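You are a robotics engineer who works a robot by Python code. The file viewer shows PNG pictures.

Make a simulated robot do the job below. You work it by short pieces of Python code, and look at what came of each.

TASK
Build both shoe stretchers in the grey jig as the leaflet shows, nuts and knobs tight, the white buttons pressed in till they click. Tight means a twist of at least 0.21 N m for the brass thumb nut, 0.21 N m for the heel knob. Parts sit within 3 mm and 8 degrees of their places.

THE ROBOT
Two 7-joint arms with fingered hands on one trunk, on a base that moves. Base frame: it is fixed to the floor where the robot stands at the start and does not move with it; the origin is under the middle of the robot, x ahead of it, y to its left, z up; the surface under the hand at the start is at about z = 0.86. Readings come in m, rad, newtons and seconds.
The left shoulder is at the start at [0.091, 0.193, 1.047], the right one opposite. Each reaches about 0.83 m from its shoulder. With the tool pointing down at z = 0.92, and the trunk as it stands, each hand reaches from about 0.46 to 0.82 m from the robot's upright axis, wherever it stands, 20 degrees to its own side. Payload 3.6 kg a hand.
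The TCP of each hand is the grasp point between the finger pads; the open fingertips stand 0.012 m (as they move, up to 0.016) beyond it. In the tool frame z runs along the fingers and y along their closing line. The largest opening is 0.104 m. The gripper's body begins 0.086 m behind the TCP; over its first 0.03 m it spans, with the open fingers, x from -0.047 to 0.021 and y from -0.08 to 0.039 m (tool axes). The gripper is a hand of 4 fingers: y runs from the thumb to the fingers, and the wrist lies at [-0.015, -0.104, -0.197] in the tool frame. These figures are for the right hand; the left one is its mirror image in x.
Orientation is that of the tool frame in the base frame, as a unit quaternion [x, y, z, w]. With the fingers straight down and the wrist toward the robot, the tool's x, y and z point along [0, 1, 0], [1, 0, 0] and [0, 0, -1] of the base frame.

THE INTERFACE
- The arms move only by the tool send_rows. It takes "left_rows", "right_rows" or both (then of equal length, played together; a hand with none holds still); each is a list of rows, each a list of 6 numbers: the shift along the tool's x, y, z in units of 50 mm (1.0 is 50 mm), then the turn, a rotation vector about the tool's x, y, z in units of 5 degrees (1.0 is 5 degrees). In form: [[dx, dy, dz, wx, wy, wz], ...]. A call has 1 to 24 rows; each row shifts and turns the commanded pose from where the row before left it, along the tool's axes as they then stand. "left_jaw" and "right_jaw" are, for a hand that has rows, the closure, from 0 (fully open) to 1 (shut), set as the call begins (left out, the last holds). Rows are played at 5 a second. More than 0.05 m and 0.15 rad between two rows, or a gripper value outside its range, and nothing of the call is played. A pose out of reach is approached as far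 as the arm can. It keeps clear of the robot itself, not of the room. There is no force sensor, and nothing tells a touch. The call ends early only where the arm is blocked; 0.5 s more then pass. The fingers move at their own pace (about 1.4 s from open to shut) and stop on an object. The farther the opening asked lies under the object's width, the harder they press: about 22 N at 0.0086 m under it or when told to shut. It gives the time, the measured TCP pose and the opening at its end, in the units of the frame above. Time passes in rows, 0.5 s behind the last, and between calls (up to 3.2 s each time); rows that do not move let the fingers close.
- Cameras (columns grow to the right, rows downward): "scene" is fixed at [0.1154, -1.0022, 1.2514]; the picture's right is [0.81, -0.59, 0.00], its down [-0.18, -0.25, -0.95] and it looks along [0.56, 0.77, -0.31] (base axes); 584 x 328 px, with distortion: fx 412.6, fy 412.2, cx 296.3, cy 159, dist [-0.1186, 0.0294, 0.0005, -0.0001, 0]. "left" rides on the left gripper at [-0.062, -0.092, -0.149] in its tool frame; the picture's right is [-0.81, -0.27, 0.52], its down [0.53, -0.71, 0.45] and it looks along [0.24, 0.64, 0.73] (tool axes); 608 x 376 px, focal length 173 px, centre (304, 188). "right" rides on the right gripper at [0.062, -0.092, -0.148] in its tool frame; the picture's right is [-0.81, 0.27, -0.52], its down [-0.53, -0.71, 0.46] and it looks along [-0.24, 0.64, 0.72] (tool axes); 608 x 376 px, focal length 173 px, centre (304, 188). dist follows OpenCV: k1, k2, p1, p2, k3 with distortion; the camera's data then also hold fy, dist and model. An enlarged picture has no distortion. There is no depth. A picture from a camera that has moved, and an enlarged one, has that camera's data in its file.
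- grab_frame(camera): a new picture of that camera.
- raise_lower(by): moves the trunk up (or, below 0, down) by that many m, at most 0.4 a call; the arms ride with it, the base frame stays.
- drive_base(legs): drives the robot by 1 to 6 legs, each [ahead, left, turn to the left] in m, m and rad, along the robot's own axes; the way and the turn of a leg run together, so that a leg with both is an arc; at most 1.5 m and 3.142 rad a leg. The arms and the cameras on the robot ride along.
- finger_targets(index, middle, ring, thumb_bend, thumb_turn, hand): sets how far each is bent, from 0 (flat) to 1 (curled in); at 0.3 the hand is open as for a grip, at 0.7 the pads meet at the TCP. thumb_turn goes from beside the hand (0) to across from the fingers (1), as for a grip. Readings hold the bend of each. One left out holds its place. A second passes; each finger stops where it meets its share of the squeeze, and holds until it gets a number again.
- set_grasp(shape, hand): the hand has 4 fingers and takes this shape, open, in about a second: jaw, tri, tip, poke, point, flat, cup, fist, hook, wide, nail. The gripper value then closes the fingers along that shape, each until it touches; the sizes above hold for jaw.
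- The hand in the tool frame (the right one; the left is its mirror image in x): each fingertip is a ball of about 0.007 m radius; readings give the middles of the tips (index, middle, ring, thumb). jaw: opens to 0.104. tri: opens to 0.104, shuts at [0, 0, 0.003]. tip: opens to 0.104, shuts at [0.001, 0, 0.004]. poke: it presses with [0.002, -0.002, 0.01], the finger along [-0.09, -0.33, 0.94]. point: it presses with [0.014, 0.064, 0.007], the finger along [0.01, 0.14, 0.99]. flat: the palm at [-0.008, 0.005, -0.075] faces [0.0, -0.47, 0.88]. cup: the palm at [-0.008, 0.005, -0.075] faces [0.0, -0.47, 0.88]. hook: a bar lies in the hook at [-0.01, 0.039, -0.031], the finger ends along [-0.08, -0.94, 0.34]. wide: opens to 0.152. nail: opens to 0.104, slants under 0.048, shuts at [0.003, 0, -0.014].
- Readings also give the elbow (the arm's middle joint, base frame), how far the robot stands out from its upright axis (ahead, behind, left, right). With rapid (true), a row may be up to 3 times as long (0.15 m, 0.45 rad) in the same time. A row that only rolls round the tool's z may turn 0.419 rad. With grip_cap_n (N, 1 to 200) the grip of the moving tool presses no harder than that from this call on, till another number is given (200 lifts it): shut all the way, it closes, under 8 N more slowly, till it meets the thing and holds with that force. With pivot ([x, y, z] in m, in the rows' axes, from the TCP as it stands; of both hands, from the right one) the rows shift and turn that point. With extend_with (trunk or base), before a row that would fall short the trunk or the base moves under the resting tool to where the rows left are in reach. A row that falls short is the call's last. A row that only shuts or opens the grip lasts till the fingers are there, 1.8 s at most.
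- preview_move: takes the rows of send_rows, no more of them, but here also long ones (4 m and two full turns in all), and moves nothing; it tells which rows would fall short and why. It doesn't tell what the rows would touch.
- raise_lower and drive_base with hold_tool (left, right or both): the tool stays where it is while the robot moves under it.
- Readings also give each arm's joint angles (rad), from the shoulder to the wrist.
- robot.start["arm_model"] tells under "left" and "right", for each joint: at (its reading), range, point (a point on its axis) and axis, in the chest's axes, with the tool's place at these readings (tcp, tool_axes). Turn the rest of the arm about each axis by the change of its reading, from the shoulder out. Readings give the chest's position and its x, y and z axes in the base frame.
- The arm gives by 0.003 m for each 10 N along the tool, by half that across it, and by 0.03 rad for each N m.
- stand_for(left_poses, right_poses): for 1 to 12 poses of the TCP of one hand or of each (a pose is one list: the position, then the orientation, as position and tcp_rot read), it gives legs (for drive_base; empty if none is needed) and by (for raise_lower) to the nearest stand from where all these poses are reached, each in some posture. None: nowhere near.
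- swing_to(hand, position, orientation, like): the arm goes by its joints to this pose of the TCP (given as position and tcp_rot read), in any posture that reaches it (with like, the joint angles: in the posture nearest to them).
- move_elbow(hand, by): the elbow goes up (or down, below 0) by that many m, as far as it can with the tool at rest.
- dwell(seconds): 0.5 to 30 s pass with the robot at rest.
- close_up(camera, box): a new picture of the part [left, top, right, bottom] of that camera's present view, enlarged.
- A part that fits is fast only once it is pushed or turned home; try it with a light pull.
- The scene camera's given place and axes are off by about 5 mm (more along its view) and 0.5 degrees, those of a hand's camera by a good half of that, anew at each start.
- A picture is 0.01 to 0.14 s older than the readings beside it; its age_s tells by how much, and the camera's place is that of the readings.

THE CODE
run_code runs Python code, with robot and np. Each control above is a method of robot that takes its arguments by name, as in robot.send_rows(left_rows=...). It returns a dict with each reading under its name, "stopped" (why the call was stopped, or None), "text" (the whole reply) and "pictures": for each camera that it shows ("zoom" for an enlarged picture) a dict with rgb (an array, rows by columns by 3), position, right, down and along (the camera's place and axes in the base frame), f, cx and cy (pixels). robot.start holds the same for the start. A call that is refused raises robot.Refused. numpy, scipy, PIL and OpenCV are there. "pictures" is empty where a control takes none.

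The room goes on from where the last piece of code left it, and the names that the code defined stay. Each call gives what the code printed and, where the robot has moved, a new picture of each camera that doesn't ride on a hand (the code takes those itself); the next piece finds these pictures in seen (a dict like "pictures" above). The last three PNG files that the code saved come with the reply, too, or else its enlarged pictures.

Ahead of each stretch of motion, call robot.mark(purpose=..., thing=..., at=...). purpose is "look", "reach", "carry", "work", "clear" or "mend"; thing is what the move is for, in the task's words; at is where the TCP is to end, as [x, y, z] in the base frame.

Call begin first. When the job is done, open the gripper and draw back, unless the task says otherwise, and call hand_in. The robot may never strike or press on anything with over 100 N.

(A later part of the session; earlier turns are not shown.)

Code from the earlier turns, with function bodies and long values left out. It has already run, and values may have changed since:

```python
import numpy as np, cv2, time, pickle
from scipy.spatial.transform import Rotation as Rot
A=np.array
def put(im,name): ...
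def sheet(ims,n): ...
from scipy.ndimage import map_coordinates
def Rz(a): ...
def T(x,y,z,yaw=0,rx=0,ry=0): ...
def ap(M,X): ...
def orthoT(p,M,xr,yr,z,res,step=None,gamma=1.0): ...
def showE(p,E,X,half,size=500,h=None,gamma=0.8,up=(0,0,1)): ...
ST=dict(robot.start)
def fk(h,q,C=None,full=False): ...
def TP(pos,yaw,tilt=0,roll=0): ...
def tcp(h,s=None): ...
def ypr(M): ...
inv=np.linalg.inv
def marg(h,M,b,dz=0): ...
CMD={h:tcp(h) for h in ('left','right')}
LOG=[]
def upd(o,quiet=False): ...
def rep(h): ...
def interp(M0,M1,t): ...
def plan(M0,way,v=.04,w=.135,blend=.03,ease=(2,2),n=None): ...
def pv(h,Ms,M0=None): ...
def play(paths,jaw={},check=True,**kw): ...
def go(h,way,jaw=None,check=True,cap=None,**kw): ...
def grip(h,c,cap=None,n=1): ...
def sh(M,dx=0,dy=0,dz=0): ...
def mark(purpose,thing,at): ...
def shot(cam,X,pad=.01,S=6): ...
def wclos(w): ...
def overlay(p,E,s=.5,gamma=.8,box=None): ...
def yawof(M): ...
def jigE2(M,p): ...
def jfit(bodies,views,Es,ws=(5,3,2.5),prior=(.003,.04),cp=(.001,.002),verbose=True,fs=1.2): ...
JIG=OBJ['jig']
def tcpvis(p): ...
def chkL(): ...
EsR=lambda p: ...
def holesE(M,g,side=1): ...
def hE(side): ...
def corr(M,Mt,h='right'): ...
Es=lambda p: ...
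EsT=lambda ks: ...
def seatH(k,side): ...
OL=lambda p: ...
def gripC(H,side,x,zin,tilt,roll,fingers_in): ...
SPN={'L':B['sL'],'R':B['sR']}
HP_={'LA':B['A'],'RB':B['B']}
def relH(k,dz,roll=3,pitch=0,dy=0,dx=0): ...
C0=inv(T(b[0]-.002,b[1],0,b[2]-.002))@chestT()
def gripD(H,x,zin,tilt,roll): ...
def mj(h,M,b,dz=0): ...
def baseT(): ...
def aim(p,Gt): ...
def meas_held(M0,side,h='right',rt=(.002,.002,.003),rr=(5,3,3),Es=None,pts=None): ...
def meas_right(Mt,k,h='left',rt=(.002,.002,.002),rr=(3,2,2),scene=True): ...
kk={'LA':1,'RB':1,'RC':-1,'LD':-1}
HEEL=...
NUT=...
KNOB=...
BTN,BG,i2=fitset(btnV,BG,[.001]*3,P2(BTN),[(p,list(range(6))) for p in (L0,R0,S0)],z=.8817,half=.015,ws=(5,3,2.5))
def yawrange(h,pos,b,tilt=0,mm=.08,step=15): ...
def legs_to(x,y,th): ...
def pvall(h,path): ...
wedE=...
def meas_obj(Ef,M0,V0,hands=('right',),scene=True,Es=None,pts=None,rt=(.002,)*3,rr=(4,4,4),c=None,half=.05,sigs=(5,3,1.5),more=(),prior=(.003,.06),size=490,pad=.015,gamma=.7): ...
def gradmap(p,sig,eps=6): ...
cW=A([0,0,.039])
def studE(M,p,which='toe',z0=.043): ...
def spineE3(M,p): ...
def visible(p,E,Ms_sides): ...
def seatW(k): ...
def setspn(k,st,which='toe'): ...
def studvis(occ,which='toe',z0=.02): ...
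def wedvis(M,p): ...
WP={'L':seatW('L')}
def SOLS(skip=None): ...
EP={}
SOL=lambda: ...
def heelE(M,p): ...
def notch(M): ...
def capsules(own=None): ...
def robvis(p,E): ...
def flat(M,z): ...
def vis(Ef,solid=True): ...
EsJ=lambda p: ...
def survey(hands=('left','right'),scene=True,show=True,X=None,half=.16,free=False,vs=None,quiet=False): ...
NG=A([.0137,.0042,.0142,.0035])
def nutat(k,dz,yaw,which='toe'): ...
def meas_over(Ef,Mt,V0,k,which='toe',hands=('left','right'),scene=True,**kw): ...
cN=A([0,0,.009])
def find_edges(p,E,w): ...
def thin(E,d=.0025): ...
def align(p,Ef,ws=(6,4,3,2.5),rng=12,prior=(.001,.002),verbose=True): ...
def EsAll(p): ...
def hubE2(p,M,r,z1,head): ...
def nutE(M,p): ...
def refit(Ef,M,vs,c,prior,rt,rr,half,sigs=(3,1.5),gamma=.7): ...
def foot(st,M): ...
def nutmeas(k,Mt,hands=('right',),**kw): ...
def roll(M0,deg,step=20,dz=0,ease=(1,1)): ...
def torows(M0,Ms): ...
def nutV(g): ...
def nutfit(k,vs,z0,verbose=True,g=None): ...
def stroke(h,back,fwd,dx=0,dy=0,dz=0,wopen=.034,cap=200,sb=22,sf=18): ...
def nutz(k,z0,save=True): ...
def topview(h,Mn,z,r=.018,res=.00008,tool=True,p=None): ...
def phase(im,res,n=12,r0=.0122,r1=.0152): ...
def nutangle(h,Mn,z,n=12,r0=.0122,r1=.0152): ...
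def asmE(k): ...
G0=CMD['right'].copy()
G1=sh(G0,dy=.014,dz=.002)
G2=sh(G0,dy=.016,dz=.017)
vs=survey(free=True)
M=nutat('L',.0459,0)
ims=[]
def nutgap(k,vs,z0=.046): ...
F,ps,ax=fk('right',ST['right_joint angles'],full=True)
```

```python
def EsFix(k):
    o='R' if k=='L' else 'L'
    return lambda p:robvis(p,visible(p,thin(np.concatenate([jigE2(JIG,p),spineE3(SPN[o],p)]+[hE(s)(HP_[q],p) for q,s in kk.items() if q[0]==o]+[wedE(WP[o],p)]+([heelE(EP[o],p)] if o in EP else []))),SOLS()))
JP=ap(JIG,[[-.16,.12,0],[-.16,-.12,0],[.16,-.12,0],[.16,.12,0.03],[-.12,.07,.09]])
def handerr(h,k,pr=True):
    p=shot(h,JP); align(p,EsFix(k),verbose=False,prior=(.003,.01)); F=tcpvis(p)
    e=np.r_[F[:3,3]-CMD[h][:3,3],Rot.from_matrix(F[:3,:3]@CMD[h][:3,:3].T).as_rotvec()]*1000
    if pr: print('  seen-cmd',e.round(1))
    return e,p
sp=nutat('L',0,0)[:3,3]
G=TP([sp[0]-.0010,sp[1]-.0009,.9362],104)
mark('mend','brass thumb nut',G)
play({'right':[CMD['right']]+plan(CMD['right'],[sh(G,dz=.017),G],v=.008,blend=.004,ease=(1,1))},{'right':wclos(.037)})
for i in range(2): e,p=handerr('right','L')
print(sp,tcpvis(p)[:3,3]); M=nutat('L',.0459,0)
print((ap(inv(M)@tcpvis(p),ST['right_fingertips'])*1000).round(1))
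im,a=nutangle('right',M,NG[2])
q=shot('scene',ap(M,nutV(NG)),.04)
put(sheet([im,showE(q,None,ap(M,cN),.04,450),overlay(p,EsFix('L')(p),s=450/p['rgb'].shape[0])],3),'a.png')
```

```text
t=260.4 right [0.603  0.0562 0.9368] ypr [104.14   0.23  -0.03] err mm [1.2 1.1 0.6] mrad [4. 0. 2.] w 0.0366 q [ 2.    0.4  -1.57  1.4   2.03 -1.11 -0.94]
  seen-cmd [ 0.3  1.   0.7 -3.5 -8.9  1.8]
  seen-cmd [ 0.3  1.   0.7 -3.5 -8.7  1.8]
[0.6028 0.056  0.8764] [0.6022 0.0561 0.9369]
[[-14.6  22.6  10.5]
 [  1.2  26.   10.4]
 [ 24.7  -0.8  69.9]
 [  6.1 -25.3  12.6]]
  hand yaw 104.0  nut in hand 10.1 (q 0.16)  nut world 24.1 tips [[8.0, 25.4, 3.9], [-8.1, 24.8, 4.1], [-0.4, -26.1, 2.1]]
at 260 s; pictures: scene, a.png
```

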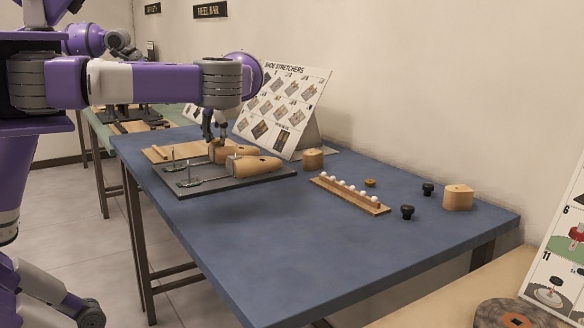

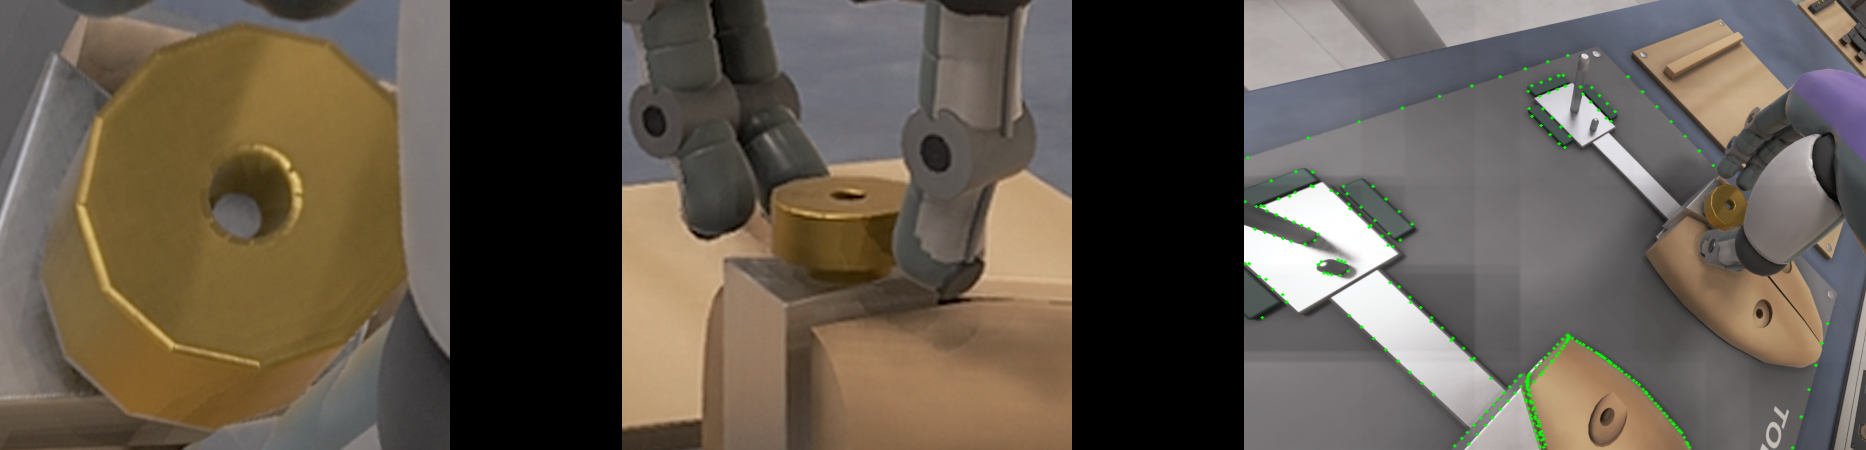

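```python
def phase2(im,res,n=12,rf=.0133,half=.0028,rc=.003):
    g=cv2.GaussianBlur((255*(im/255.)**.8).astype(np.float32),(0,0),1.8); gx=cv2.Sobel(g,-1,1,0)/8; gy=cv2.Sobel(g,-1,0,1)/8
    J=[(gx*gx).sum(2),(gx*gy).sum(2),(gy*gy).sum(2)]; w=1/(J[0]+J[2]+1.0); J=[j*w for j in J]
    H,W=J[0].shape; t=np.linspace(-half,half,17)/res; s=np.arange(-rc*1.5,rc*1.5,res*2); cs=np.arange(-rc,rc,res*2); CX,CY=np.meshgrid(cs,cs); best=[]
    for ph in np.arange(0,360/n,.5):
        sc=0
        for k in range(n):
            a=np.radians(ph+k*360/n); nx,ny=np.cos(a),-np.sin(a)
            bx=(rf+s[:,None])/res*nx-t[None]*ny+W/2; by=(rf+s[:,None])/res*ny+t[None]*nx+H/2
            j=[map_coordinates(x,[by,bx],order=1) for x in J]
            al=nx*nx*j[0]+2*nx*ny*j[1]+ny*ny*j[2]; ac=np.clip(j[0]+j[2]-al,0,None)
            pr=np.clip(al-12*ac,0,None).mean(1)**2
            pr=cv2.dilate(pr[:,None].astype(np.float32),np.ones((4,1)))[:,0]
            sc=sc+np.interp(CX*nx+CY*ny,s,pr)
        i=sc.argmax(); best.append((sc.ravel()[i],ph,CX.ravel()[i],CY.ravel()[i]))
    b=A(best); i=b[:,0].argmax(); w=np.clip(b[:,0]-.7*b[i,0],0,None)
    return np.degrees(np.angle((w*np.exp(1j*n*np.radians(b[:,1]))).sum()))/n%(360/n),b[i,0],b[i,2:]
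def tstate(h,k,Mn,z=NG[2],n=12,rf=.0133,half=.0028):
    e,p=handerr(h,k,False); r=rf+.007
    q=shot(h,ap(Mn,[[r,r,z],[-r,r,z],[r,-r,z],[-r,-r,z]]),.004); q['dT']=p['dT'].copy()
    im=orthoT(q,T(*Mn[:3,3],np.radians(ypr(CMD[h])[0])),(-r,r),(-r,r),z,.00009,gamma=.7); a,s,c=phase2(im,.00009,n,rf,half); y=ypr(CMD[h])[0]
    print('  yaw %.1f in hand %.1f (s %.1f) world %.1f centre'%(y,a,s,(a+y)%(360/n)),(c*1000).round(1),'err',e.round(1),'tips',(A(ST[h+'_fingertips'])[[0,1,3]]*1000).round(1).tolist())
    return im,(a+y)%(360/n),e
im,w0,e0=tstate('right','L',M); ims=[im]
mark('work','brass thumb nut',CMD['right'])
G=sh(CMD['right'],.0004,0,-.0012); play({'right':[G,G,G]+roll(G,7,step=4,ease=(0,0))},{'right':1.0},grip_cap_n=200)
im,w1,e1=tstate('right','L',M); ims.append(im)
play({'right':roll(CMD['right'],7,step=4,ease=(0,0))})
im,w1,e1=tstate('right','L',M); ims.append(im)
put(sheet(ims,4),'a.png')
```

```text
yaw 104.0 in hand 17.6 (s 7.6) world 1.6 centre [ 0.4 -0.8] err [ 0.3  1.   0.7 -3.5 -8.8  1.8] tips [[8.0, 25.4, 3.9], [-8.1, 24.8, 4.1], [-0.4, -26.1, 2.1]]
t=261.9 right [0.6025 0.0568 0.9359] ypr [97.22  0.25  0.33] err mm [0.3 1.7 0.9] mrad [4. 6. 4.] w 0.0198 q [ 2.01  0.44 -1.59  1.47  1.98 -1.03 -0.8 ]
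  yaw 97.0 in hand 24.6 (s 6.1) world 1.6 centre [ 0.1 -0.5] err [0.5 0.9 0.1 2.1 1.4 3.1] tips [[9.2, 15.7, 3.9], [-9.1, 15.9, 4.1], [-1.8, -17.5, 3.0]]
t=263.5 right [0.6024 0.0565 0.9358] ypr [90.46  0.46  0.34] err mm [0.2 1.4 0.8] mrad [8. 6. 8.] w 0.0189 q [ 2.03  0.47 -1.61  1.54  1.91 -0.96 -0.64]
  yaw 90.0 in hand 0.8 (s 5.1) world 0.8 centre [ 0.4 -1. ] err [0.4 0.4 0.  5.4 3.1 9.2] tips [[8.9, 16.9, 1.8], [-9.1, 15.9, 4.1], [-2.4, -17.2, 2.0]]
at 264 s; pictures: scene, a.png
```

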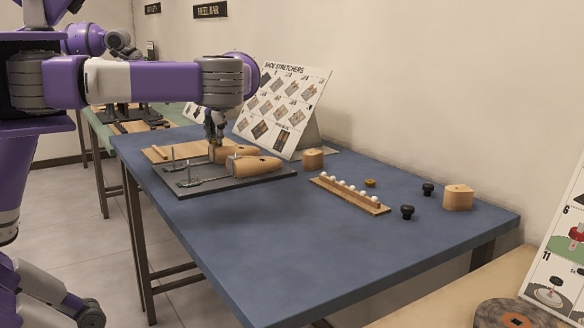

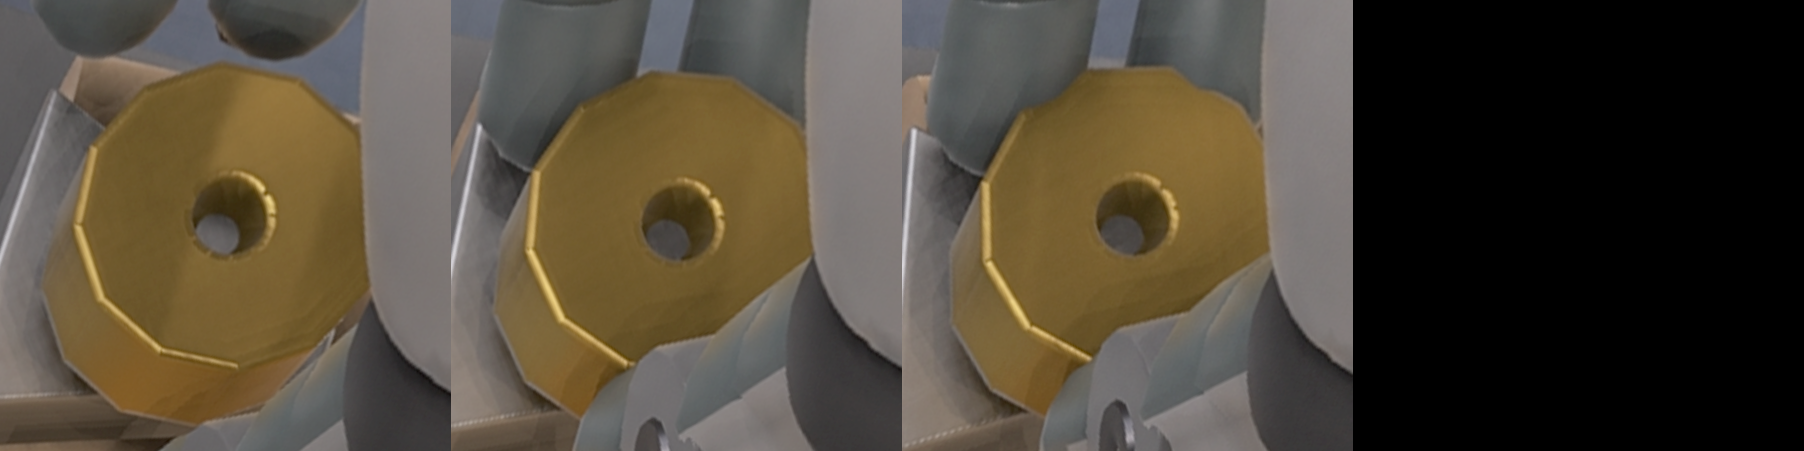

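```python
play({'right':roll(CMD['right'],6,step=3,ease=(0,0))})
im,w1,e1=tstate('right','L',M); ims.append(im)
put(sheet(ims,4),'a.png')
```

```text
t=264.3 right [0.6028 0.0567 0.9359] ypr [84.5   0.23 -0.1 ] err mm [0.6 1.6 0.9] mrad [ 4. -2.  9.] w 0.0183 q [ 2.08  0.48 -1.67  1.6   1.86 -0.88 -0.48]
  yaw 84.0 in hand 6.0 (s 5.3) world 30.0 centre [ 0.4 -0.3] err [ 0.8  0.6  0.1  2.6 -4.5 13.4] tips [[8.9, 16.9, 1.8], [-9.1, 15.9, 4.1], [-2.4, -17.2, 2.0]]
at 264 s; pictures: scene, a.png
```

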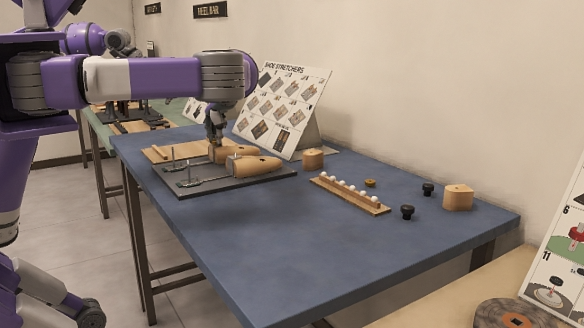

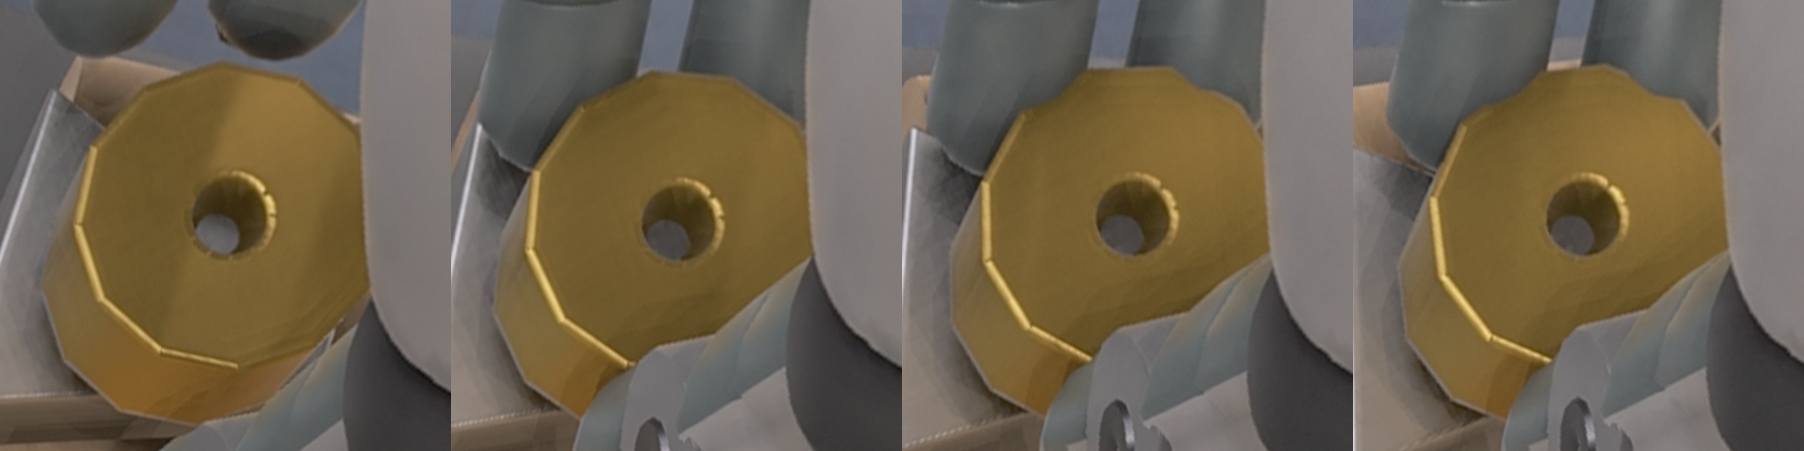

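```python
mark('clear','brass thumb nut',CMD['right'])
grip('right',wclos(.042))
im,w2,e2=tstate('right','L',M); ims.append(im)
put(sheet(ims[-2:],2),'b.png')
vs=survey(free=True)
```

```text
t=266.4 right [0.6027 0.0567 0.9359] ypr [84.16  0.23  0.01] err mm [0.5 1.6 0.9] mrad [ 4. -0.  3.] w 0.0427 q [ 2.08  0.49 -1.67  1.6   1.85 -0.87 -0.47]
  yaw 84.0 in hand 7.0 (s 7.3) world 1.0 centre [ 0.8 -1. ] err [ 0.6  0.7  0.2  2.2 -2.3  4.1] tips [[9.1, 27.1, 4.0], [-9.1, 27.8, 3.9], [-1.1, -29.2, 2.3]]
align left [-2.  -0.2 -0.4  0.3 -0.2  4.2] inl 595 / 784 med 0.38
align right [-0.3 -3.4 -0.6  0.5 -1.7  5. ] inl 421 / 561 med 0.44
jfit sd [0.03 0.07 0.06 0.98 0.55 0.69] ['scene 521/695 0.45', 'left 673/872 0.31', 'right 658/816 0.24'] [[-0.5, 1.3, -0.4, -0.9, 1.0, 0.8], [-0.3, -2.3, -0.2, -1.1, -0.9, -0.0]]
spineL [0.4, -0.1, -0.2] [-0.1, -0.0, -0.3]
spineR [0.0, -1.1, -0.2] [0.1, 0.2, -0.1]
LA [0.0, -0.0, 0.3] [-0.1, -0.0, -0.5]
RB [0.0, 0.1, 0.6] [-0.6, -0.2, 0.1]
RC [0.8, 0.4, 0.9] [-0.0, -0.3, 0.1]
LD [1.1, -0.2, 0.4] [0.1, -0.1, 0.2]
wedgeL [0.3, 0.6, 0.3] [0.1, -0.1, -0.9]
wedgeR [0.4, 0.2, 0.4] [-0.7, -0.4, 0.5]
at 266 s; pictures: scene, b.png, a.png
```

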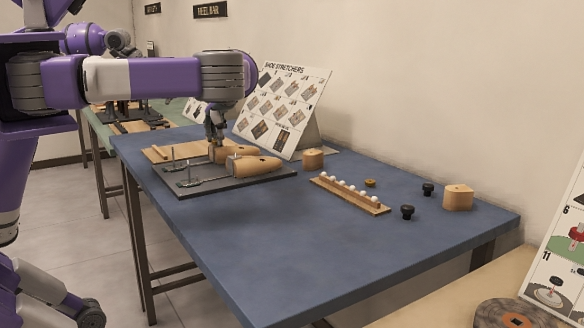

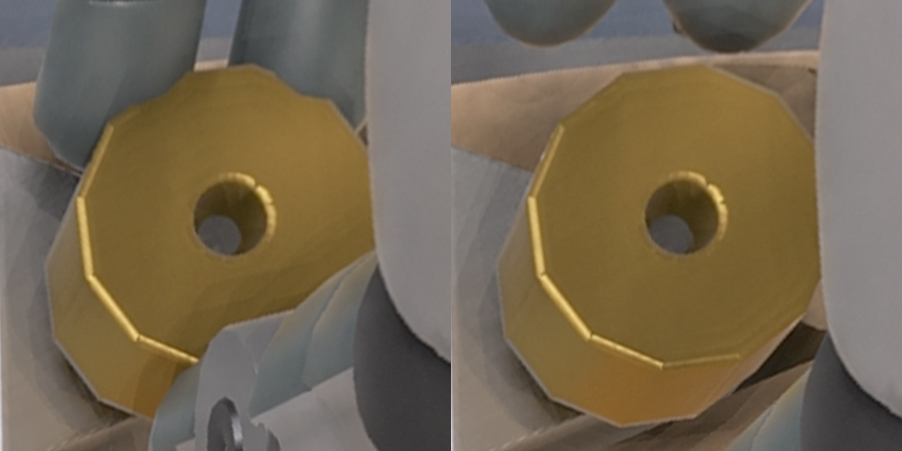

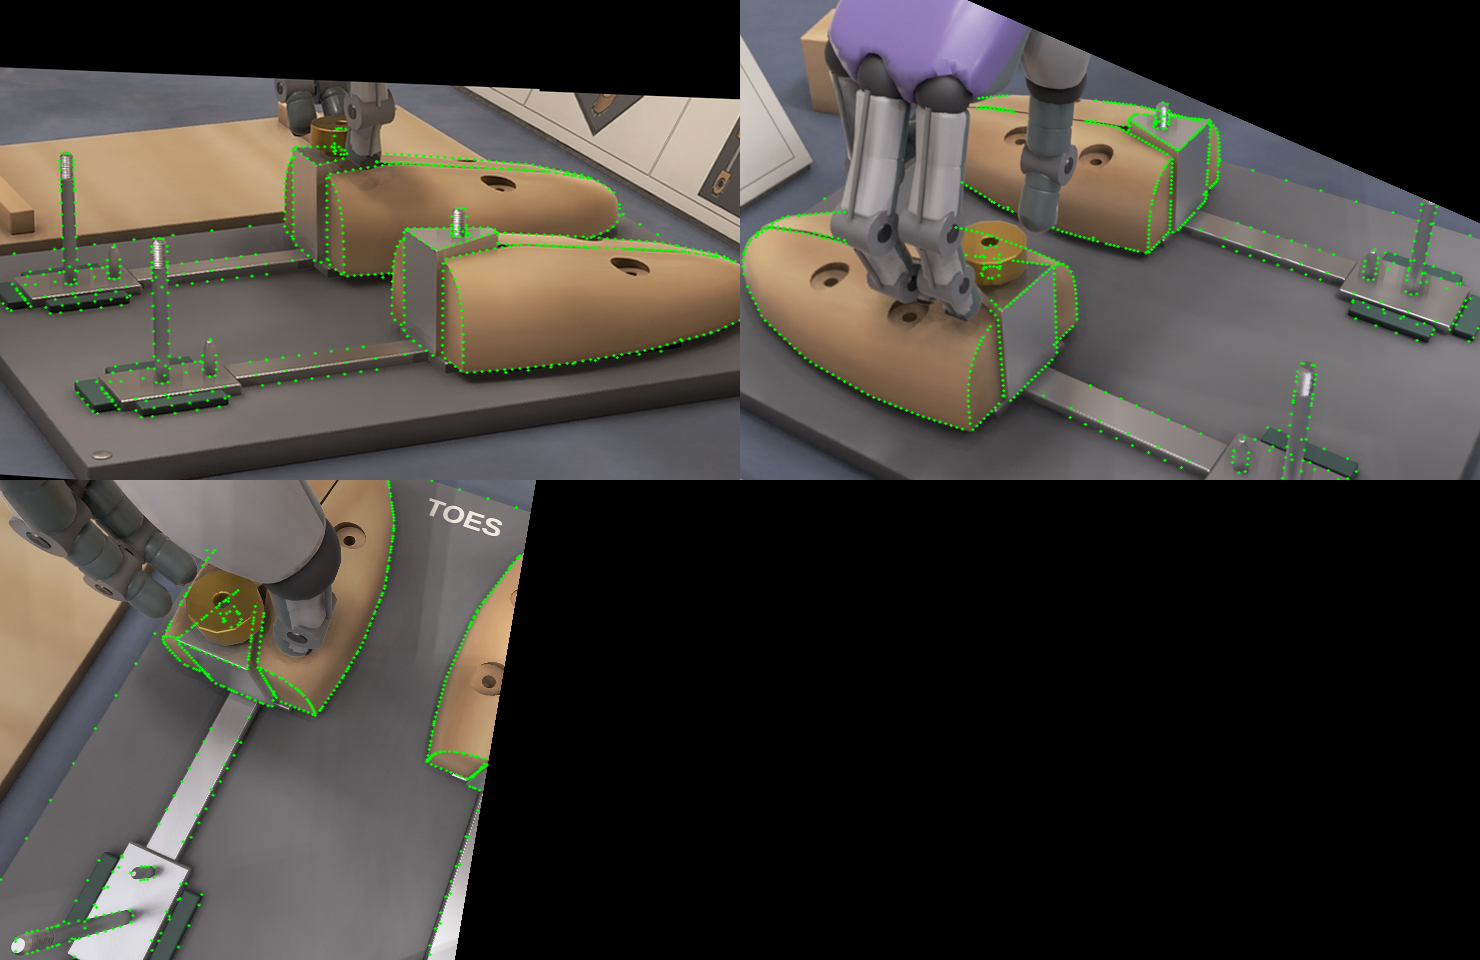

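```python
print(NUT,HEEL,KNOB,BTN,sep='\n')
print(baseT()[:3,3],ST['robot x, y, heading'],C0[:3,3])
n2=NUT[1][:3,3] if np.ndim(NUT[1])==2 else NUT[1]
for y in (-20,0,10,20,35):
    G=TP([n2[0],n2[1],.8735],y)
    print(y,[mj('right',G,b) for b in [(.092,.017,0),(.13,.017,0),(.16,0,0),(.16,-.05,0),(.2,-.05,0)]], pv('right',[sh(CMD['right'],dz=.04),sh(G,dz=.08),G])[:150])
for b in [(.092,.017,0),(.13,.017,0),(.16,0,0),(.16,-.05,0),(.2,-.05,0)]:
    print(b,'Rtoe',yawrange('right',nutat('R',.06,0)[:3,3],b),'Rheel',yawrange('right',nutat('R',.075,0,'heel')[:3,3],b),'Lheel',yawrange('right',nutat('L',.075,0,'heel')[:3,3],b))
```

```text
[array([[ 0.9899, -0.1418,  0.    ,  0.4544],
       [ 0.1418,  0.9899,  0.    , -0.3044],
       [ 0.    ,  0.    ,  1.    ,  0.8597],
       [ 0.    ,  0.    ,  0.    ,  1.    ]]), array([[ 0.9995, -0.03  ,  0.    ,  0.8504],
       [ 0.03  ,  0.9995,  0.    , -0.3166],
       [ 0.    ,  0.    ,  1.    ,  0.8597],
       [ 0.    ,  0.    ,  0.    ,  1.    ]])]
[array([[ 0.9669, -0.2552,  0.    ,  0.8104],
       [ 0.2552,  0.9669,  0.    , -0.122 ],
       [ 0.    ,  0.    ,  1.    ,  0.8603],
       [ 0.    ,  0.    ,  0.    ,  1.    ]]), array([[ 0.8782,  0.4782,  0.    ,  0.9127],
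       [-0.4782,  0.8782,  0.    , -0.5259],
       [ 0.    ,  0.    ,  1.    ,  0.8603],
       [ 0.    ,  0.    ,  0.    ,  1.    ]])]
[array([[-0.7969,  0.6042,  0.    ,  0.7788],
       [-0.6042, -0.7969,  0.    , -0.4972],
       [ 0.    ,  0.    ,  1.    ,  0.8597],
       [ 0.    ,  0.    ,  0.    ,  1.    ]]), array([[-0.5203,  0.854 ,  0.    ,  0.9208],
       [-0.854 , -0.5203,  0.    , -0.4435],
       [ 0.    ,  0.    ,  1.    ,  0.8597],
       [ 0.    ,  0.    ,  0.    ,  1.    ]])]
[array([[ 0.9528,  0.3034,  0.    ,  0.7647],
       [-0.3034,  0.9528,  0.    , -0.2342],
       [ 0.    ,  0.    ,  1.    ,  0.8816],
       [ 0.    ,  0.    ,  0.    ,  1.    ]]), array([[ 0.9954, -0.0963,  0.    ,  0.7625],
       [ 0.0963,  0.9954,  0.    , -0.2722],
       [ 0.    ,  0.    ,  1.    ,  0.8816],
       [ 0.    ,  0.    ,  0.    ,  1.    ]]), array([[ 0.9964, -0.0848,  0.    ,  0.7604],
       [ 0.0848,  0.9964,  0.    , -0.3102],
       [ 0.    ,  0.    ,  1.    ,  0.8816],
       [ 0.    ,  0.    ,  0.    ,  1.    ]]), array([[ 0.9998, -0.0199,  0.    ,  0.7582],
       [ 0.0199,  0.9998,  0.    , -0.3481],
       [ 0.    ,  0.    ,  1.    ,  0.8816],
       [ 0.    ,  0.    ,  0.    ,  1.    ]]), array([[ 0.9998,  0.0217,  0.    ,  0.756 ],
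       [-0.0217,  0.9998,  0.    , -0.3861],
       [ 0.    ,  0.    ,  1.    ,  0.8816],
       [ 0.    ,  0.    ,  0.    ,  1.    ]]), array([[ 0.9944,  0.106 ,  0.    ,  0.7539],
       [-0.106 ,  0.9944,  0.    , -0.424 ],
       [ 0.    ,  0.    ,  1.    ,  0.8816],
       [ 0.    ,  0.    ,  0.    ,  1.    ]])]
[0.0896 0.0169 0.    ] [0.0916, 0.0169, -0.001] [0.0539 0.0008 1.1705]
-20 ['0.17 j4', '0.86 j4', '0.90 j6', '0.84 j6', '0.79 j6'] every row is in reach
0 ['-', '0.78 j4', '1.03 j6', '0.99 j6', '0.97 j6'] right hand would fall short: row 3 (row 3: the arm is stretched; short by 0.059 m and 0.0 rad; the last pose is in reach with the trunk moved by -0.05
10 ['-', '0.67 j4', '1.00 j4', '1.04 j6', '1.02 j6'] right hand would fall short: row 2, 3 (row 2: the arm is stretched; short by 0.018 m and 0.052 rad; the last pose is in reach with the trunk moved by 
20 ['-', '0.48 j4', '0.90 j4', '1.02 j4', '1.04 j6'] right hand would fall short: row 2, 3 (row 2: the arm is stretched; short by 0.038 m and 0.087 rad; the last pose is in reach with the trunk moved by 
35 ['-', '-', '0.66 j4', '0.83 j4', '0.98 j6'] right hand would fall short: row 2, 3 (row 2: the arm is stretched; short by 0.075 m and 0.14 rad; no clear posture reaches the last pose from here; i
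(0.092, 0.017, 0) Rtoe [-90, 165] Rheel [45, 255] Lheel [-60, 225]
(0.13, 0.017, 0) Rtoe [-75, 195] Rheel None Lheel [45, 255]
(0.16, 0, 0) Rtoe [-75, 240] Rheel None Lheel [45, 45]
(0.16, -0.05, 0) Rtoe [-75, 210] Rheel None Lheel [-30, 240]
(0.2, -0.05, 0) Rtoe [45, 255] Rheel None Lheel [-15, 240]
at 266 s; pictures: scene
```

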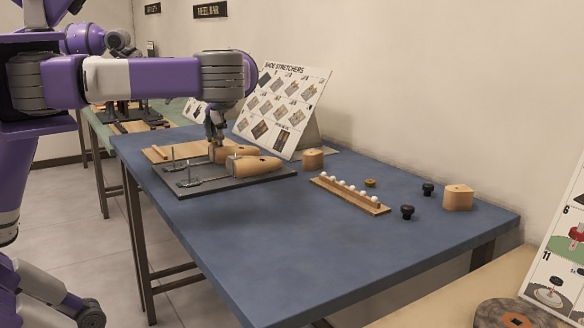

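```python
for y in (-20,-30,-40,-50,-60):
    G=TP([n2[0],n2[1],.8735],y)
    print(y,mj('right',G,(.09,.017,0)),mj('right',sh(G,dz=.05),(.09,.017,0)), pv('right',[sh(CMD['right'],dz=.04),sh(G,dz=.06),G])[:150])
import time; t0=time.time()
hs={k:nutat(k,.045,0,'heel')[:3,3] for k in 'LR'}; ks={k:nutat(k,.074,0,'heel')[:3,3] for k in 'LR'}
def m_(G,b):
    a=marg('right',G,b); return -1 if a is None else a[0]
res=[]
for b in [(x,y,np.radians(t)) for t in (0,20,40) for x in (0.02,.08,.14) for y in (-.1,-.2,-.3,-.4)]:
    r=[m_(TP([.9127,-.5259,.905],-29),b),max(m_(TP([.9208,-.4435,.885],y),b) for y in (-30,10)),m_(TP(hs['R'],-3),b),m_(TP(hs['L'],-3),b),m_(TP([.9127,-.5259,.905],61),b),m_(TP(hs['R'],87),b),m_(TP(hs['L'],87),b)]
    if r[1]>0: print(np.round(b,2),np.round(r,2),yawrange('right',ks['R'],b),yawrange('right',ks['L'],b))
    if time.time()-t0>100: break
print(time.time()-t0)
```

```text
-20 0.16 j4 0.37 j4 every row is in reach
-30 - 0.29 j4 right hand would fall short: row 3 (row 3: the arm is stretched; short by 0.01 m and 0.0 rad; the last pose is in reach with the trunk moved by -0.05 
-40 - - right hand would fall short: row 3 (row 3: the arm is stretched; short by 0.049 m and 0.017 rad; the last pose is in reach with the trunk moved by -0.
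-50 - - right hand would fall short: row 2, 3 (row 2: the arm is stretched; short by 0.012 m and 0.052 rad; the last pose is in reach with the trunk moved by 
-60 - - right hand would fall short: row 2, 3 (row 2: the arm is stretched; short by 0.023 m and 0.122 rad; the last pose is in reach with the trunk moved by 
[ 0.14 -0.1   0.35] [ 0.53  0.76 -1.    0.27 -1.   -1.    0.24] None [-30, 255]
[ 0.14 -0.2   0.35] [ 0.89  0.86  0.2   0.22 -1.    0.13  0.55] [45, 45] [-30, 210]
[ 0.14 -0.3   0.35] [ 0.77  0.97  0.28 -1.   -1.    0.42  0.39] [-45, 225] [30, 150]
[ 0.14 -0.4   0.35] [ 0.67  0.92  0.04 -1.   -1.    0.49  0.03] [15, 165] None
[ 0.08 -0.2   0.7 ] [ 0.58  0.71  0.03  0.25 -1.    0.06  0.41] None [-45, 225]
[ 0.08 -0.3   0.7 ] [ 0.86  0.82  0.24  0.29 -1.    0.29  0.76] [-30, 240] [-45, 180]
[ 0.08 -0.4   0.7 ] [ 0.78  0.83  0.28  0.14 -1.    0.61  0.58] [-60, 195] [0, 135]
[ 0.14 -0.1   0.7 ] [ 0.75  1.   -1.    0.09 -1.   -1.   -1.  ] None None
[ 0.14 -0.2   0.7 ] [ 0.96  1.01 -1.    0.26 -1.   -1.    0.27] None [-30, 240]
[ 0.14 -0.3   0.7 ] [0.86 1.14 0.24 0.26 0.16 0.14 0.63] [-15, 45] [-60, 210]
[ 0.14 -0.4   0.7 ] [0.68 1.04 0.26 0.07 0.76 0.48 0.55] [-45, 210] [0, 150]
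72.42396998405457
at 266 s; pictures: scene
```

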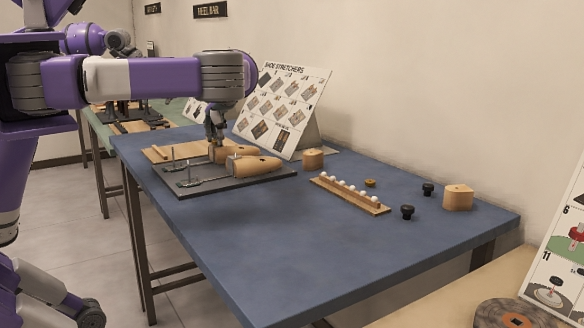

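```python
G=TP([n2[0]-.001,n2[1]-.001,.8732],-19); Gp=sh(G,dz=.021)
way=[sh(CMD['right'],dz=.05),TP([.77,-.24,.975],0),sh(G,dz=.055),Gp]
P=plan(CMD['right'],way,blend=[.025,.06,.02]); print(len(P),pv('right',P))
mark('reach','brass thumb nut',G)
play({'right':P},{'right':wclos(.044)})
Mn,vs=meas_obj(vis(nutE,False),NUT[1],nutV(NG),hands=('right',),c=cN,half=.04,rr=(.1,.1,.1),prior=(A([.003,.003,.0003]),A([.001,.001,.001])))
print(Mn[:3,3],NUT[1][:3,3]); print((ap(inv(T(*Mn[:3,3],np.radians(-19)))@tcp('right'),ST['right_fingertips'])*1000).round(1))
```

```text
18 every row is in reach
t=270.5 right [ 0.8501 -0.3148  0.8942] ypr [-18.87  -0.09   0.07] err mm [0.7 2.8 0. ] mrad [2. 1. 2.] w 0.0441 q [ 1.98  0.4  -1.77  0.41  1.48 -0.81  0.46]
jfit sd [0.32 0.28 0.16 0.95 0.96 1.  ] ['scene 86/91 0.20', 'right 143/150 0.39'] [[-0.3, 0.5, 0.3, 0.4, -0.1, 0.1]]
[ 0.8493 -0.3178  0.8603] [ 0.8504 -0.3166  0.8597]
[[ 27.6  11.8  30.1]
 [ 28.7  -6.   29.1]
 [ -7.1 -21.6  88.6]
 [-30.2   3.   31.5]]
at 270 s; pictures: scene, a.png
```

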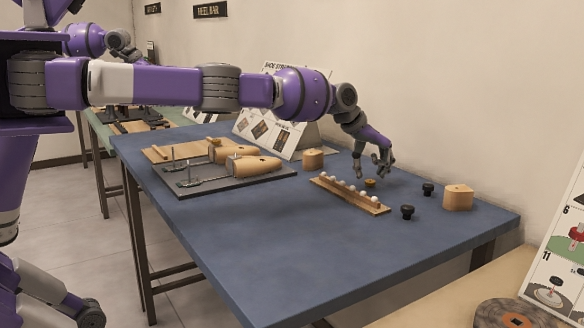

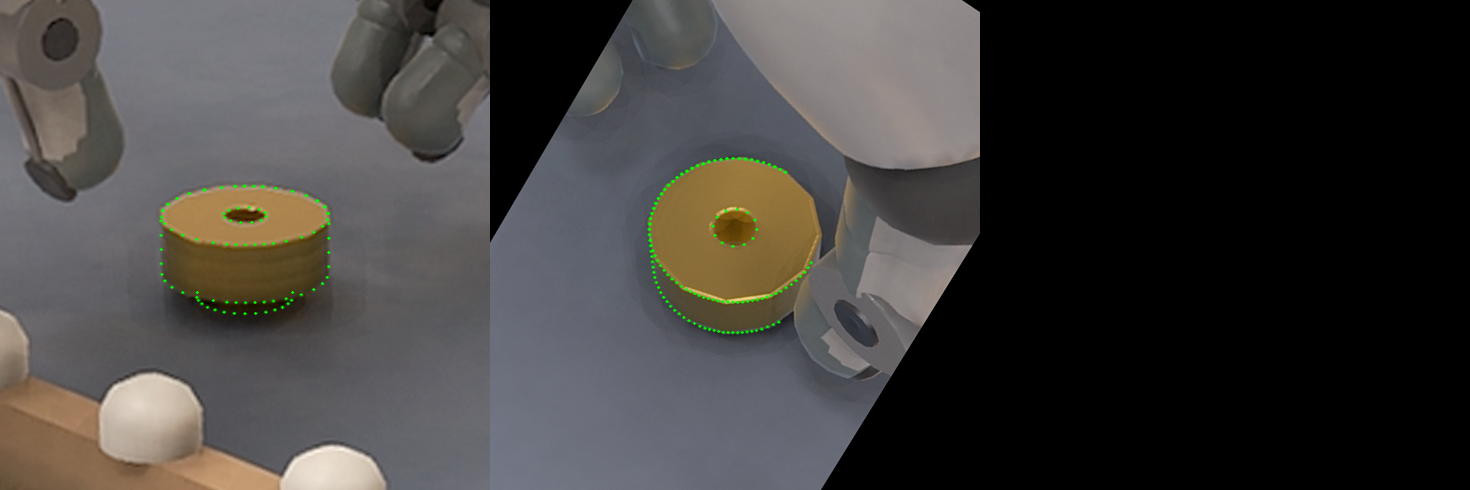

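```python
d=Mn[:3,3]-tcp('right')[:3,3]
G=sh(CMD['right'],d[0]+.0003,d[1],-.0200)
mark('reach','brass thumb nut',G)
go('right',[sh(G,dz=.01),G],v=.008,blend=.004,ease=(0,1))
print((ap(inv(T(*Mn[:3,3],np.radians(-19)))@tcp('right'),ST['right_fingertips'])*1000).round(1))
grip('right',1.0,cap=12)
Mn,vs=meas_obj(vis(nutE,False),Mn,nutV(NG),hands=('right',),c=cN,half=.04,rr=(2,2,.1),prior=(.003,A([.03,.03,.001])))
print(Mn[:3,3],np.degrees(Mn[:2,2])); print((ap(inv(T(*Mn[:3,3],np.radians(-19)))@tcp('right'),ST['right_fingertips'])*1000).round(1))
NH_=inv(tcp('right'))@Mn; print(NH_[:3,3])
```

```text
t=271.6 right [ 0.8499 -0.3198  0.8735] ypr [-18.87  -0.09   0.07] err mm [ 1.1  0.7 -0.7] mrad [2. 1. 2.] w 0.0441 q [ 1.95  0.35 -1.82  0.3   1.58 -0.77  0.39]
[[ 29.    7.1   9.4]
 [ 30.2 -10.7   8.4]
 [ -5.7 -26.4  67.9]
 [-28.7  -1.8  10.8]]
t=273.1 right [ 0.8498 -0.3201  0.8736] ypr [-18.87  -0.09   0.07] err mm [ 1.   0.4 -0.6] mrad [2. 1. 2.] w 0.0213 q [ 1.95  0.35 -1.82  0.3   1.58 -0.77  0.39]
jfit sd [0.38 0.33 0.19 2.96 3.48 1.  ] ['scene 67/73 0.21', 'right 139/148 0.31'] [[-0.2, 0.1, -0.0, 0.3, -0.1, -0.0]]
[ 0.848  -0.3169  0.8602] [-0.3271  0.0839]
[[ 19.1   4.9   9.9]
 [ 16.2 -11.2   9.9]
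 [ -4.2 -27.1  68.1]
 [-19.3  -2.3  10.6]]
[ 0.0024 -0.0028  0.0134]
at 273 s; pictures: scene, a.png
```

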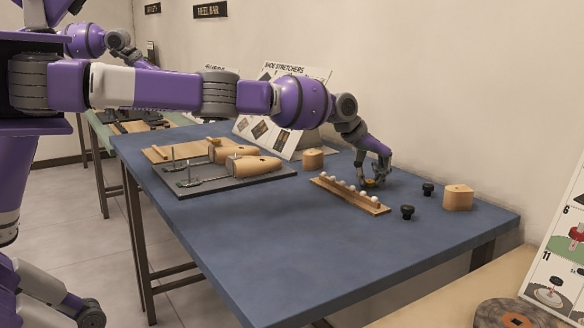

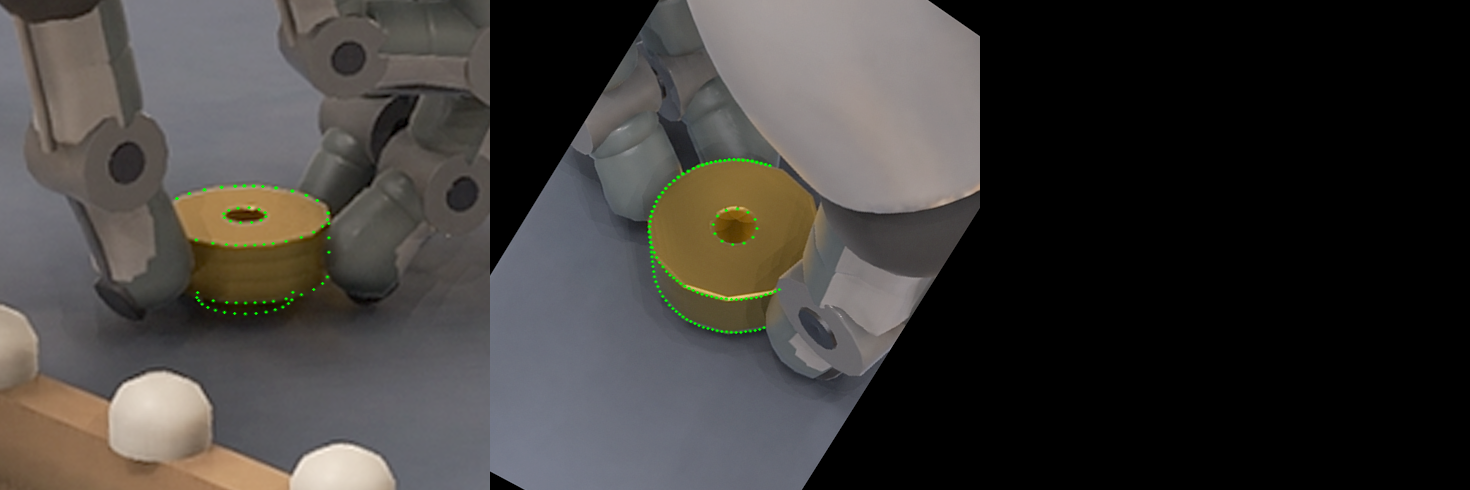

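```python
HN=inv(CMD['right'])@Mn; HN[:3,3]=(inv(tcp('right'))@Mn)[:3,3]
Mt=T(*nutat('R',.0615,0)[:3,3],np.radians(yawof(Mn)+19+156)); G=TP([0,0,0],156); G[:3,3]=Mt[:3,3]-G[:3,:3]@HN[:3,3]+[-.001,-.001,0]
way=[sh(CMD['right'],dz=.06),TP([.72,-.2,.985],60),sh(G,dz=.025),G]
P=plan(CMD['right'],way,blend=[.03,.06,.012],w=.14,ease=(2,3)); print(len(P),pv('right',P[:24]),ypr(G))
mark('carry','brass thumb nut',G)
play({'right':P})
M,st,vs=meas_over(nutE,Mt,nutV(NG),'R','toe',hands=('left','right'),c=cN,half=.035,rr=(2,2,.1),prior=(.003,A([.02,.02,.001])))
```

```text
26 every row is in reach [156.  -0.   0.]
t=279.2 right [ 0.5949 -0.0742  0.9517] ypr [156.33  -0.06  -0.1 ] err mm [ 2.  -0.2  0.5] mrad [ 1. -2.  6.] w 0.0175 q [ 2.02  0.42 -1.51  1.16  2.12 -1.83 -1.91]
align left [-0.3  1.3 -0.2 -0.6  1.4  0.9] inl 642 / 808 med 0.23
align right [ 1.8 -1.4  1.  -0.8 -0.8 -0.3] inl 384 / 446 med 0.3
jfit sd [0.04 0.05 0.04 2.93 3.61 1.  ] ['scene 72/93 0.63', 'left 620/798 0.32', 'right 497/583 0.43'] [[-0.3, 1.3, -0.3, -0.7, 1.5, 0.8], [1.8, -1.2, 1.1, -1.5, -0.8, -0.3]]
stud rel mm [-0.14  0.07 -0.09] deg xyz [0. 0. 0.]
FOOT mm [-1.6  -0.9  61.87] axis lean deg (x,y) [-2.88  0.71] yaw -179.9
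tips [[18.4, 0.0, 11.2], [8.2, -15.8, 10.3], [-19.1, 4.6, 10.1]]
at 279 s; pictures: scene, a.png
```

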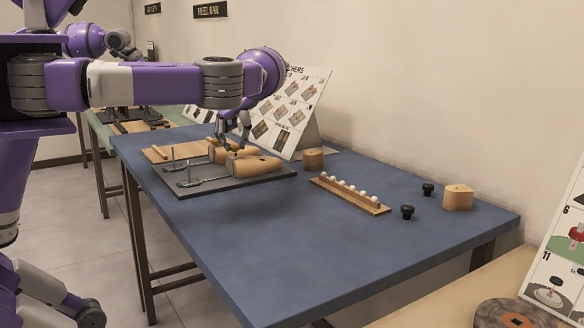

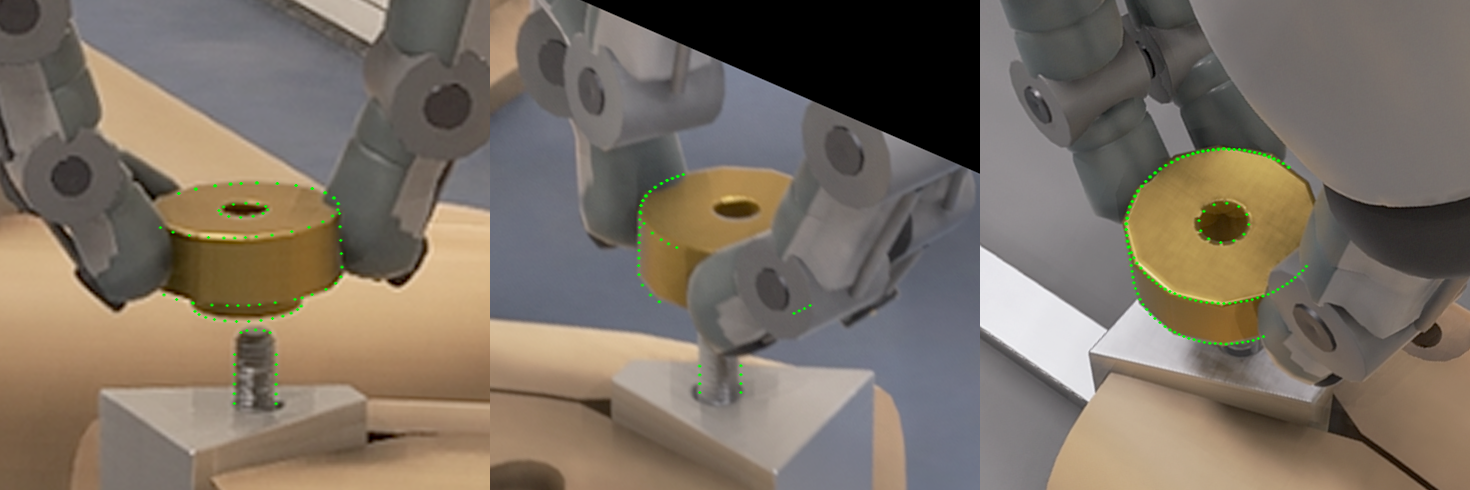

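```python
off=st[:3,:3]@A([.0017,.00085,0])
G0=sh(CMD['right'],off[0],off[1],0); G1=sh(G0,dz=-.008)
mark('carry','brass thumb nut',G1)
Mb=M.copy(); Cb=CMD['right'].copy()
play({'right':[sh(G0,dz=-.001),sh(G0,dz=-.003),sh(G0,dz=-.0055),G1]})
Mt=CMD['right']@inv(Cb)@flat(Mb,Mb[2,3])
M,st,vs=meas_over(nutE,Mt,nutV(NG),'R','toe',hands=('left','right'),c=cN,half=.035,rr=(1,1,.1),prior=(.003,A([.01,.01,.001])))
print(tcpvis(vs[-1])[:3,3],CMD['right'][:3,3],st[:3,3],(inv(tcpvis(vs[-1]))@M@T(0,0,.009))[:3,3])
```

```text
t=280.2 right [ 0.5974 -0.0739  0.9426] ypr [156.33   0.1   -0.06] err mm [ 2.8 -0.7 -0.6] mrad [2. 1. 6.] w 0.0175 q [ 2.    0.41 -1.51  1.14  2.1  -1.83 -1.92]
align left [-0.4  1.3 -0.2 -0.7  1.4  0.9] inl 615 / 771 med 0.24
align right [ 1.7 -1.8  0.7  0.   0.7  1.3] inl 360 / 416 med 0.31
jfit sd [0.04 0.04 0.04 2.74 3.48 1.  ] ['scene 61/84 0.57', 'left 589/740 0.30', 'right 478/551 0.39'] [[-0.4, 1.3, -0.3, -0.8, 1.5, 1.0], [1.7, -1.8, 0.8, -0.0, 0.7, 1.3]]
stud rel mm [ 0.09 -0.03  0.  ] deg xyz [-0. -0.  0.]
FOOT mm [ 0.92 -0.1  53.08] axis lean deg (x,y) [-3.    0.26] yaw -180.0
tips [[18.6, -0.1, 10.8], [8.4, -16.0, 9.8], [-18.9, 4.5, 9.7]]
[ 0.596  -0.0734  0.943 ] [ 0.5946 -0.0732  0.9432] [ 0.5953 -0.0762  0.8763] [ 0.0028 -0.0011  0.0046]
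at 280 s; pictures: scene, a.png
```

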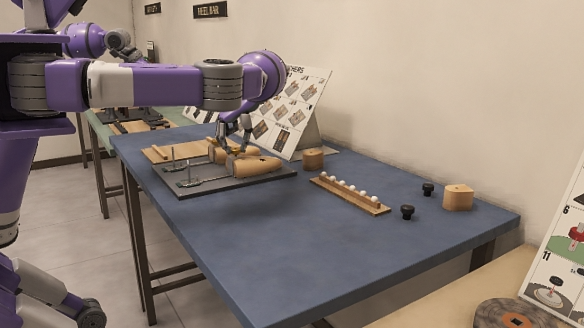

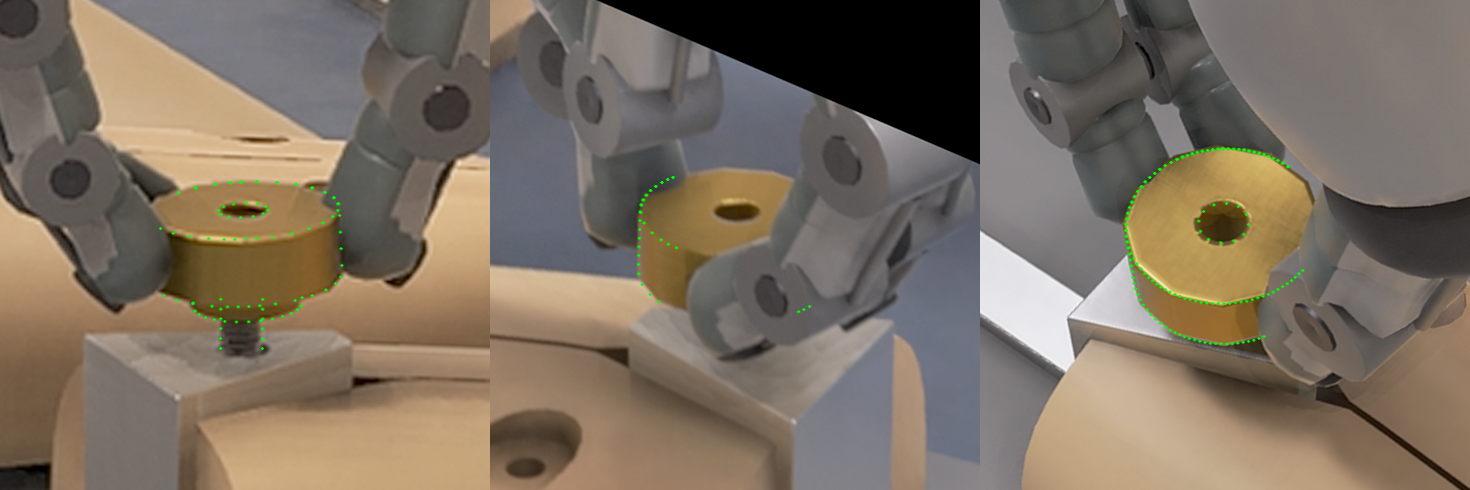

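```python
def twist(h,deg,piv,step=14,pre=0,jaw=None,cap=None,ease=(1,1)):
    Pv=T(*piv); Ms=[CMD[h]@Pv]*pre+roll(CMD[h]@Pv,deg,step,ease=ease); rows=torows(CMD[h]@Pv,Ms)
    args={h+'_rows':rows,'pivot':[float(a) for a in piv]}
    t=robot.preview_move(**args)['text']
    if 'every row is in reach' not in t: raise RuntimeError(t)
    if jaw is not None: args[h+'_jaw']=float(jaw)
    if cap is not None: args['grip_cap_n']=cap
    o=upd(robot.send_rows(**args)); CMD[h]=Ms[-1]@inv(Pv); rep(h)
    if o.get('stopped'): raise RuntimeError(o['text'])
G1=sh(CMD['right'],-.0005,0,-.0046)
mark('carry','brass thumb nut',G1)
play({'right':[interp(CMD['right'],G1,.6),G1]})
mark('work','brass thumb nut',G1)
piv=A([.0027,-.0011,.0046])
try: twist('right',230,piv,14)
except robot.Refused as e: print('refused',e)
M,st,vs=meas_over(nutE,nutat('R',.0492,0),nutV(NG),'R','toe',hands=('left','right'),c=cN,half=.035,rr=(1,1,.1),prior=(.003,A([.01,.01,.001])))
print(tcpvis(vs[-1])[:3,3],CMD['right'][:3,3],st[:3,3],(inv(tcpvis(vs[-1]))@M@T(0,0,.009))[:3,3])
```

```text
t=280.9 right [ 0.5964 -0.0732  0.9399] ypr [156.17   0.03  -0.16] err mm [2.3 0.  1.3] mrad [ 3. -1.  3.] w 0.0175 q [ 2.    0.41 -1.51  1.14  2.1  -1.82 -1.92]
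t=285.1 right [ 0.5922 -0.0783  0.9398] ypr [-74.02   0.02   0.11] err mm [ 0.5 -0.3  1.2] mrad [ 0. -2. -0.] w 0.0174 q [ 2.29  0.32 -1.93  1.74  1.44 -1.83  2.66]
align left [-0.9  1.1 -0.5 -1.   0.9  2.3] inl 608 / 779 med 0.23
align right [ 1.3  1.9  0.6 -0.2  1.4  4. ] inl 473 / 577 med 0.37
jfit sd [0.03 0.05 0.05 3.1  3.91 1.  ] ['scene 16/28 0.81', 'left 611/768 0.33', 'right 574/706 0.44'] [[-0.9, 1.1, -0.5, -1.1, 0.8, 2.3], [1.3, 2.0, 0.6, -0.7, 1.6, 4.2]]
stud rel mm [ 0.  0. -0.] deg xyz [-0. -0. -0.]
FOOT mm [ 0.21  0.3  49.56] axis lean deg (x,y) [-0.65 -0.07] yaw 3.3
tips [[10.2, -13.7, 8.6], [-6.5, -15.7, 8.8], [-9.1, 15.8, 10.7]]
[ 0.5927 -0.0779  0.939 ] [ 0.5917 -0.078   0.9386] [ 0.5952 -0.0762  0.8763] [ 0.0033 -0.001   0.0041]
at 285 s; pictures: scene, a.png
```

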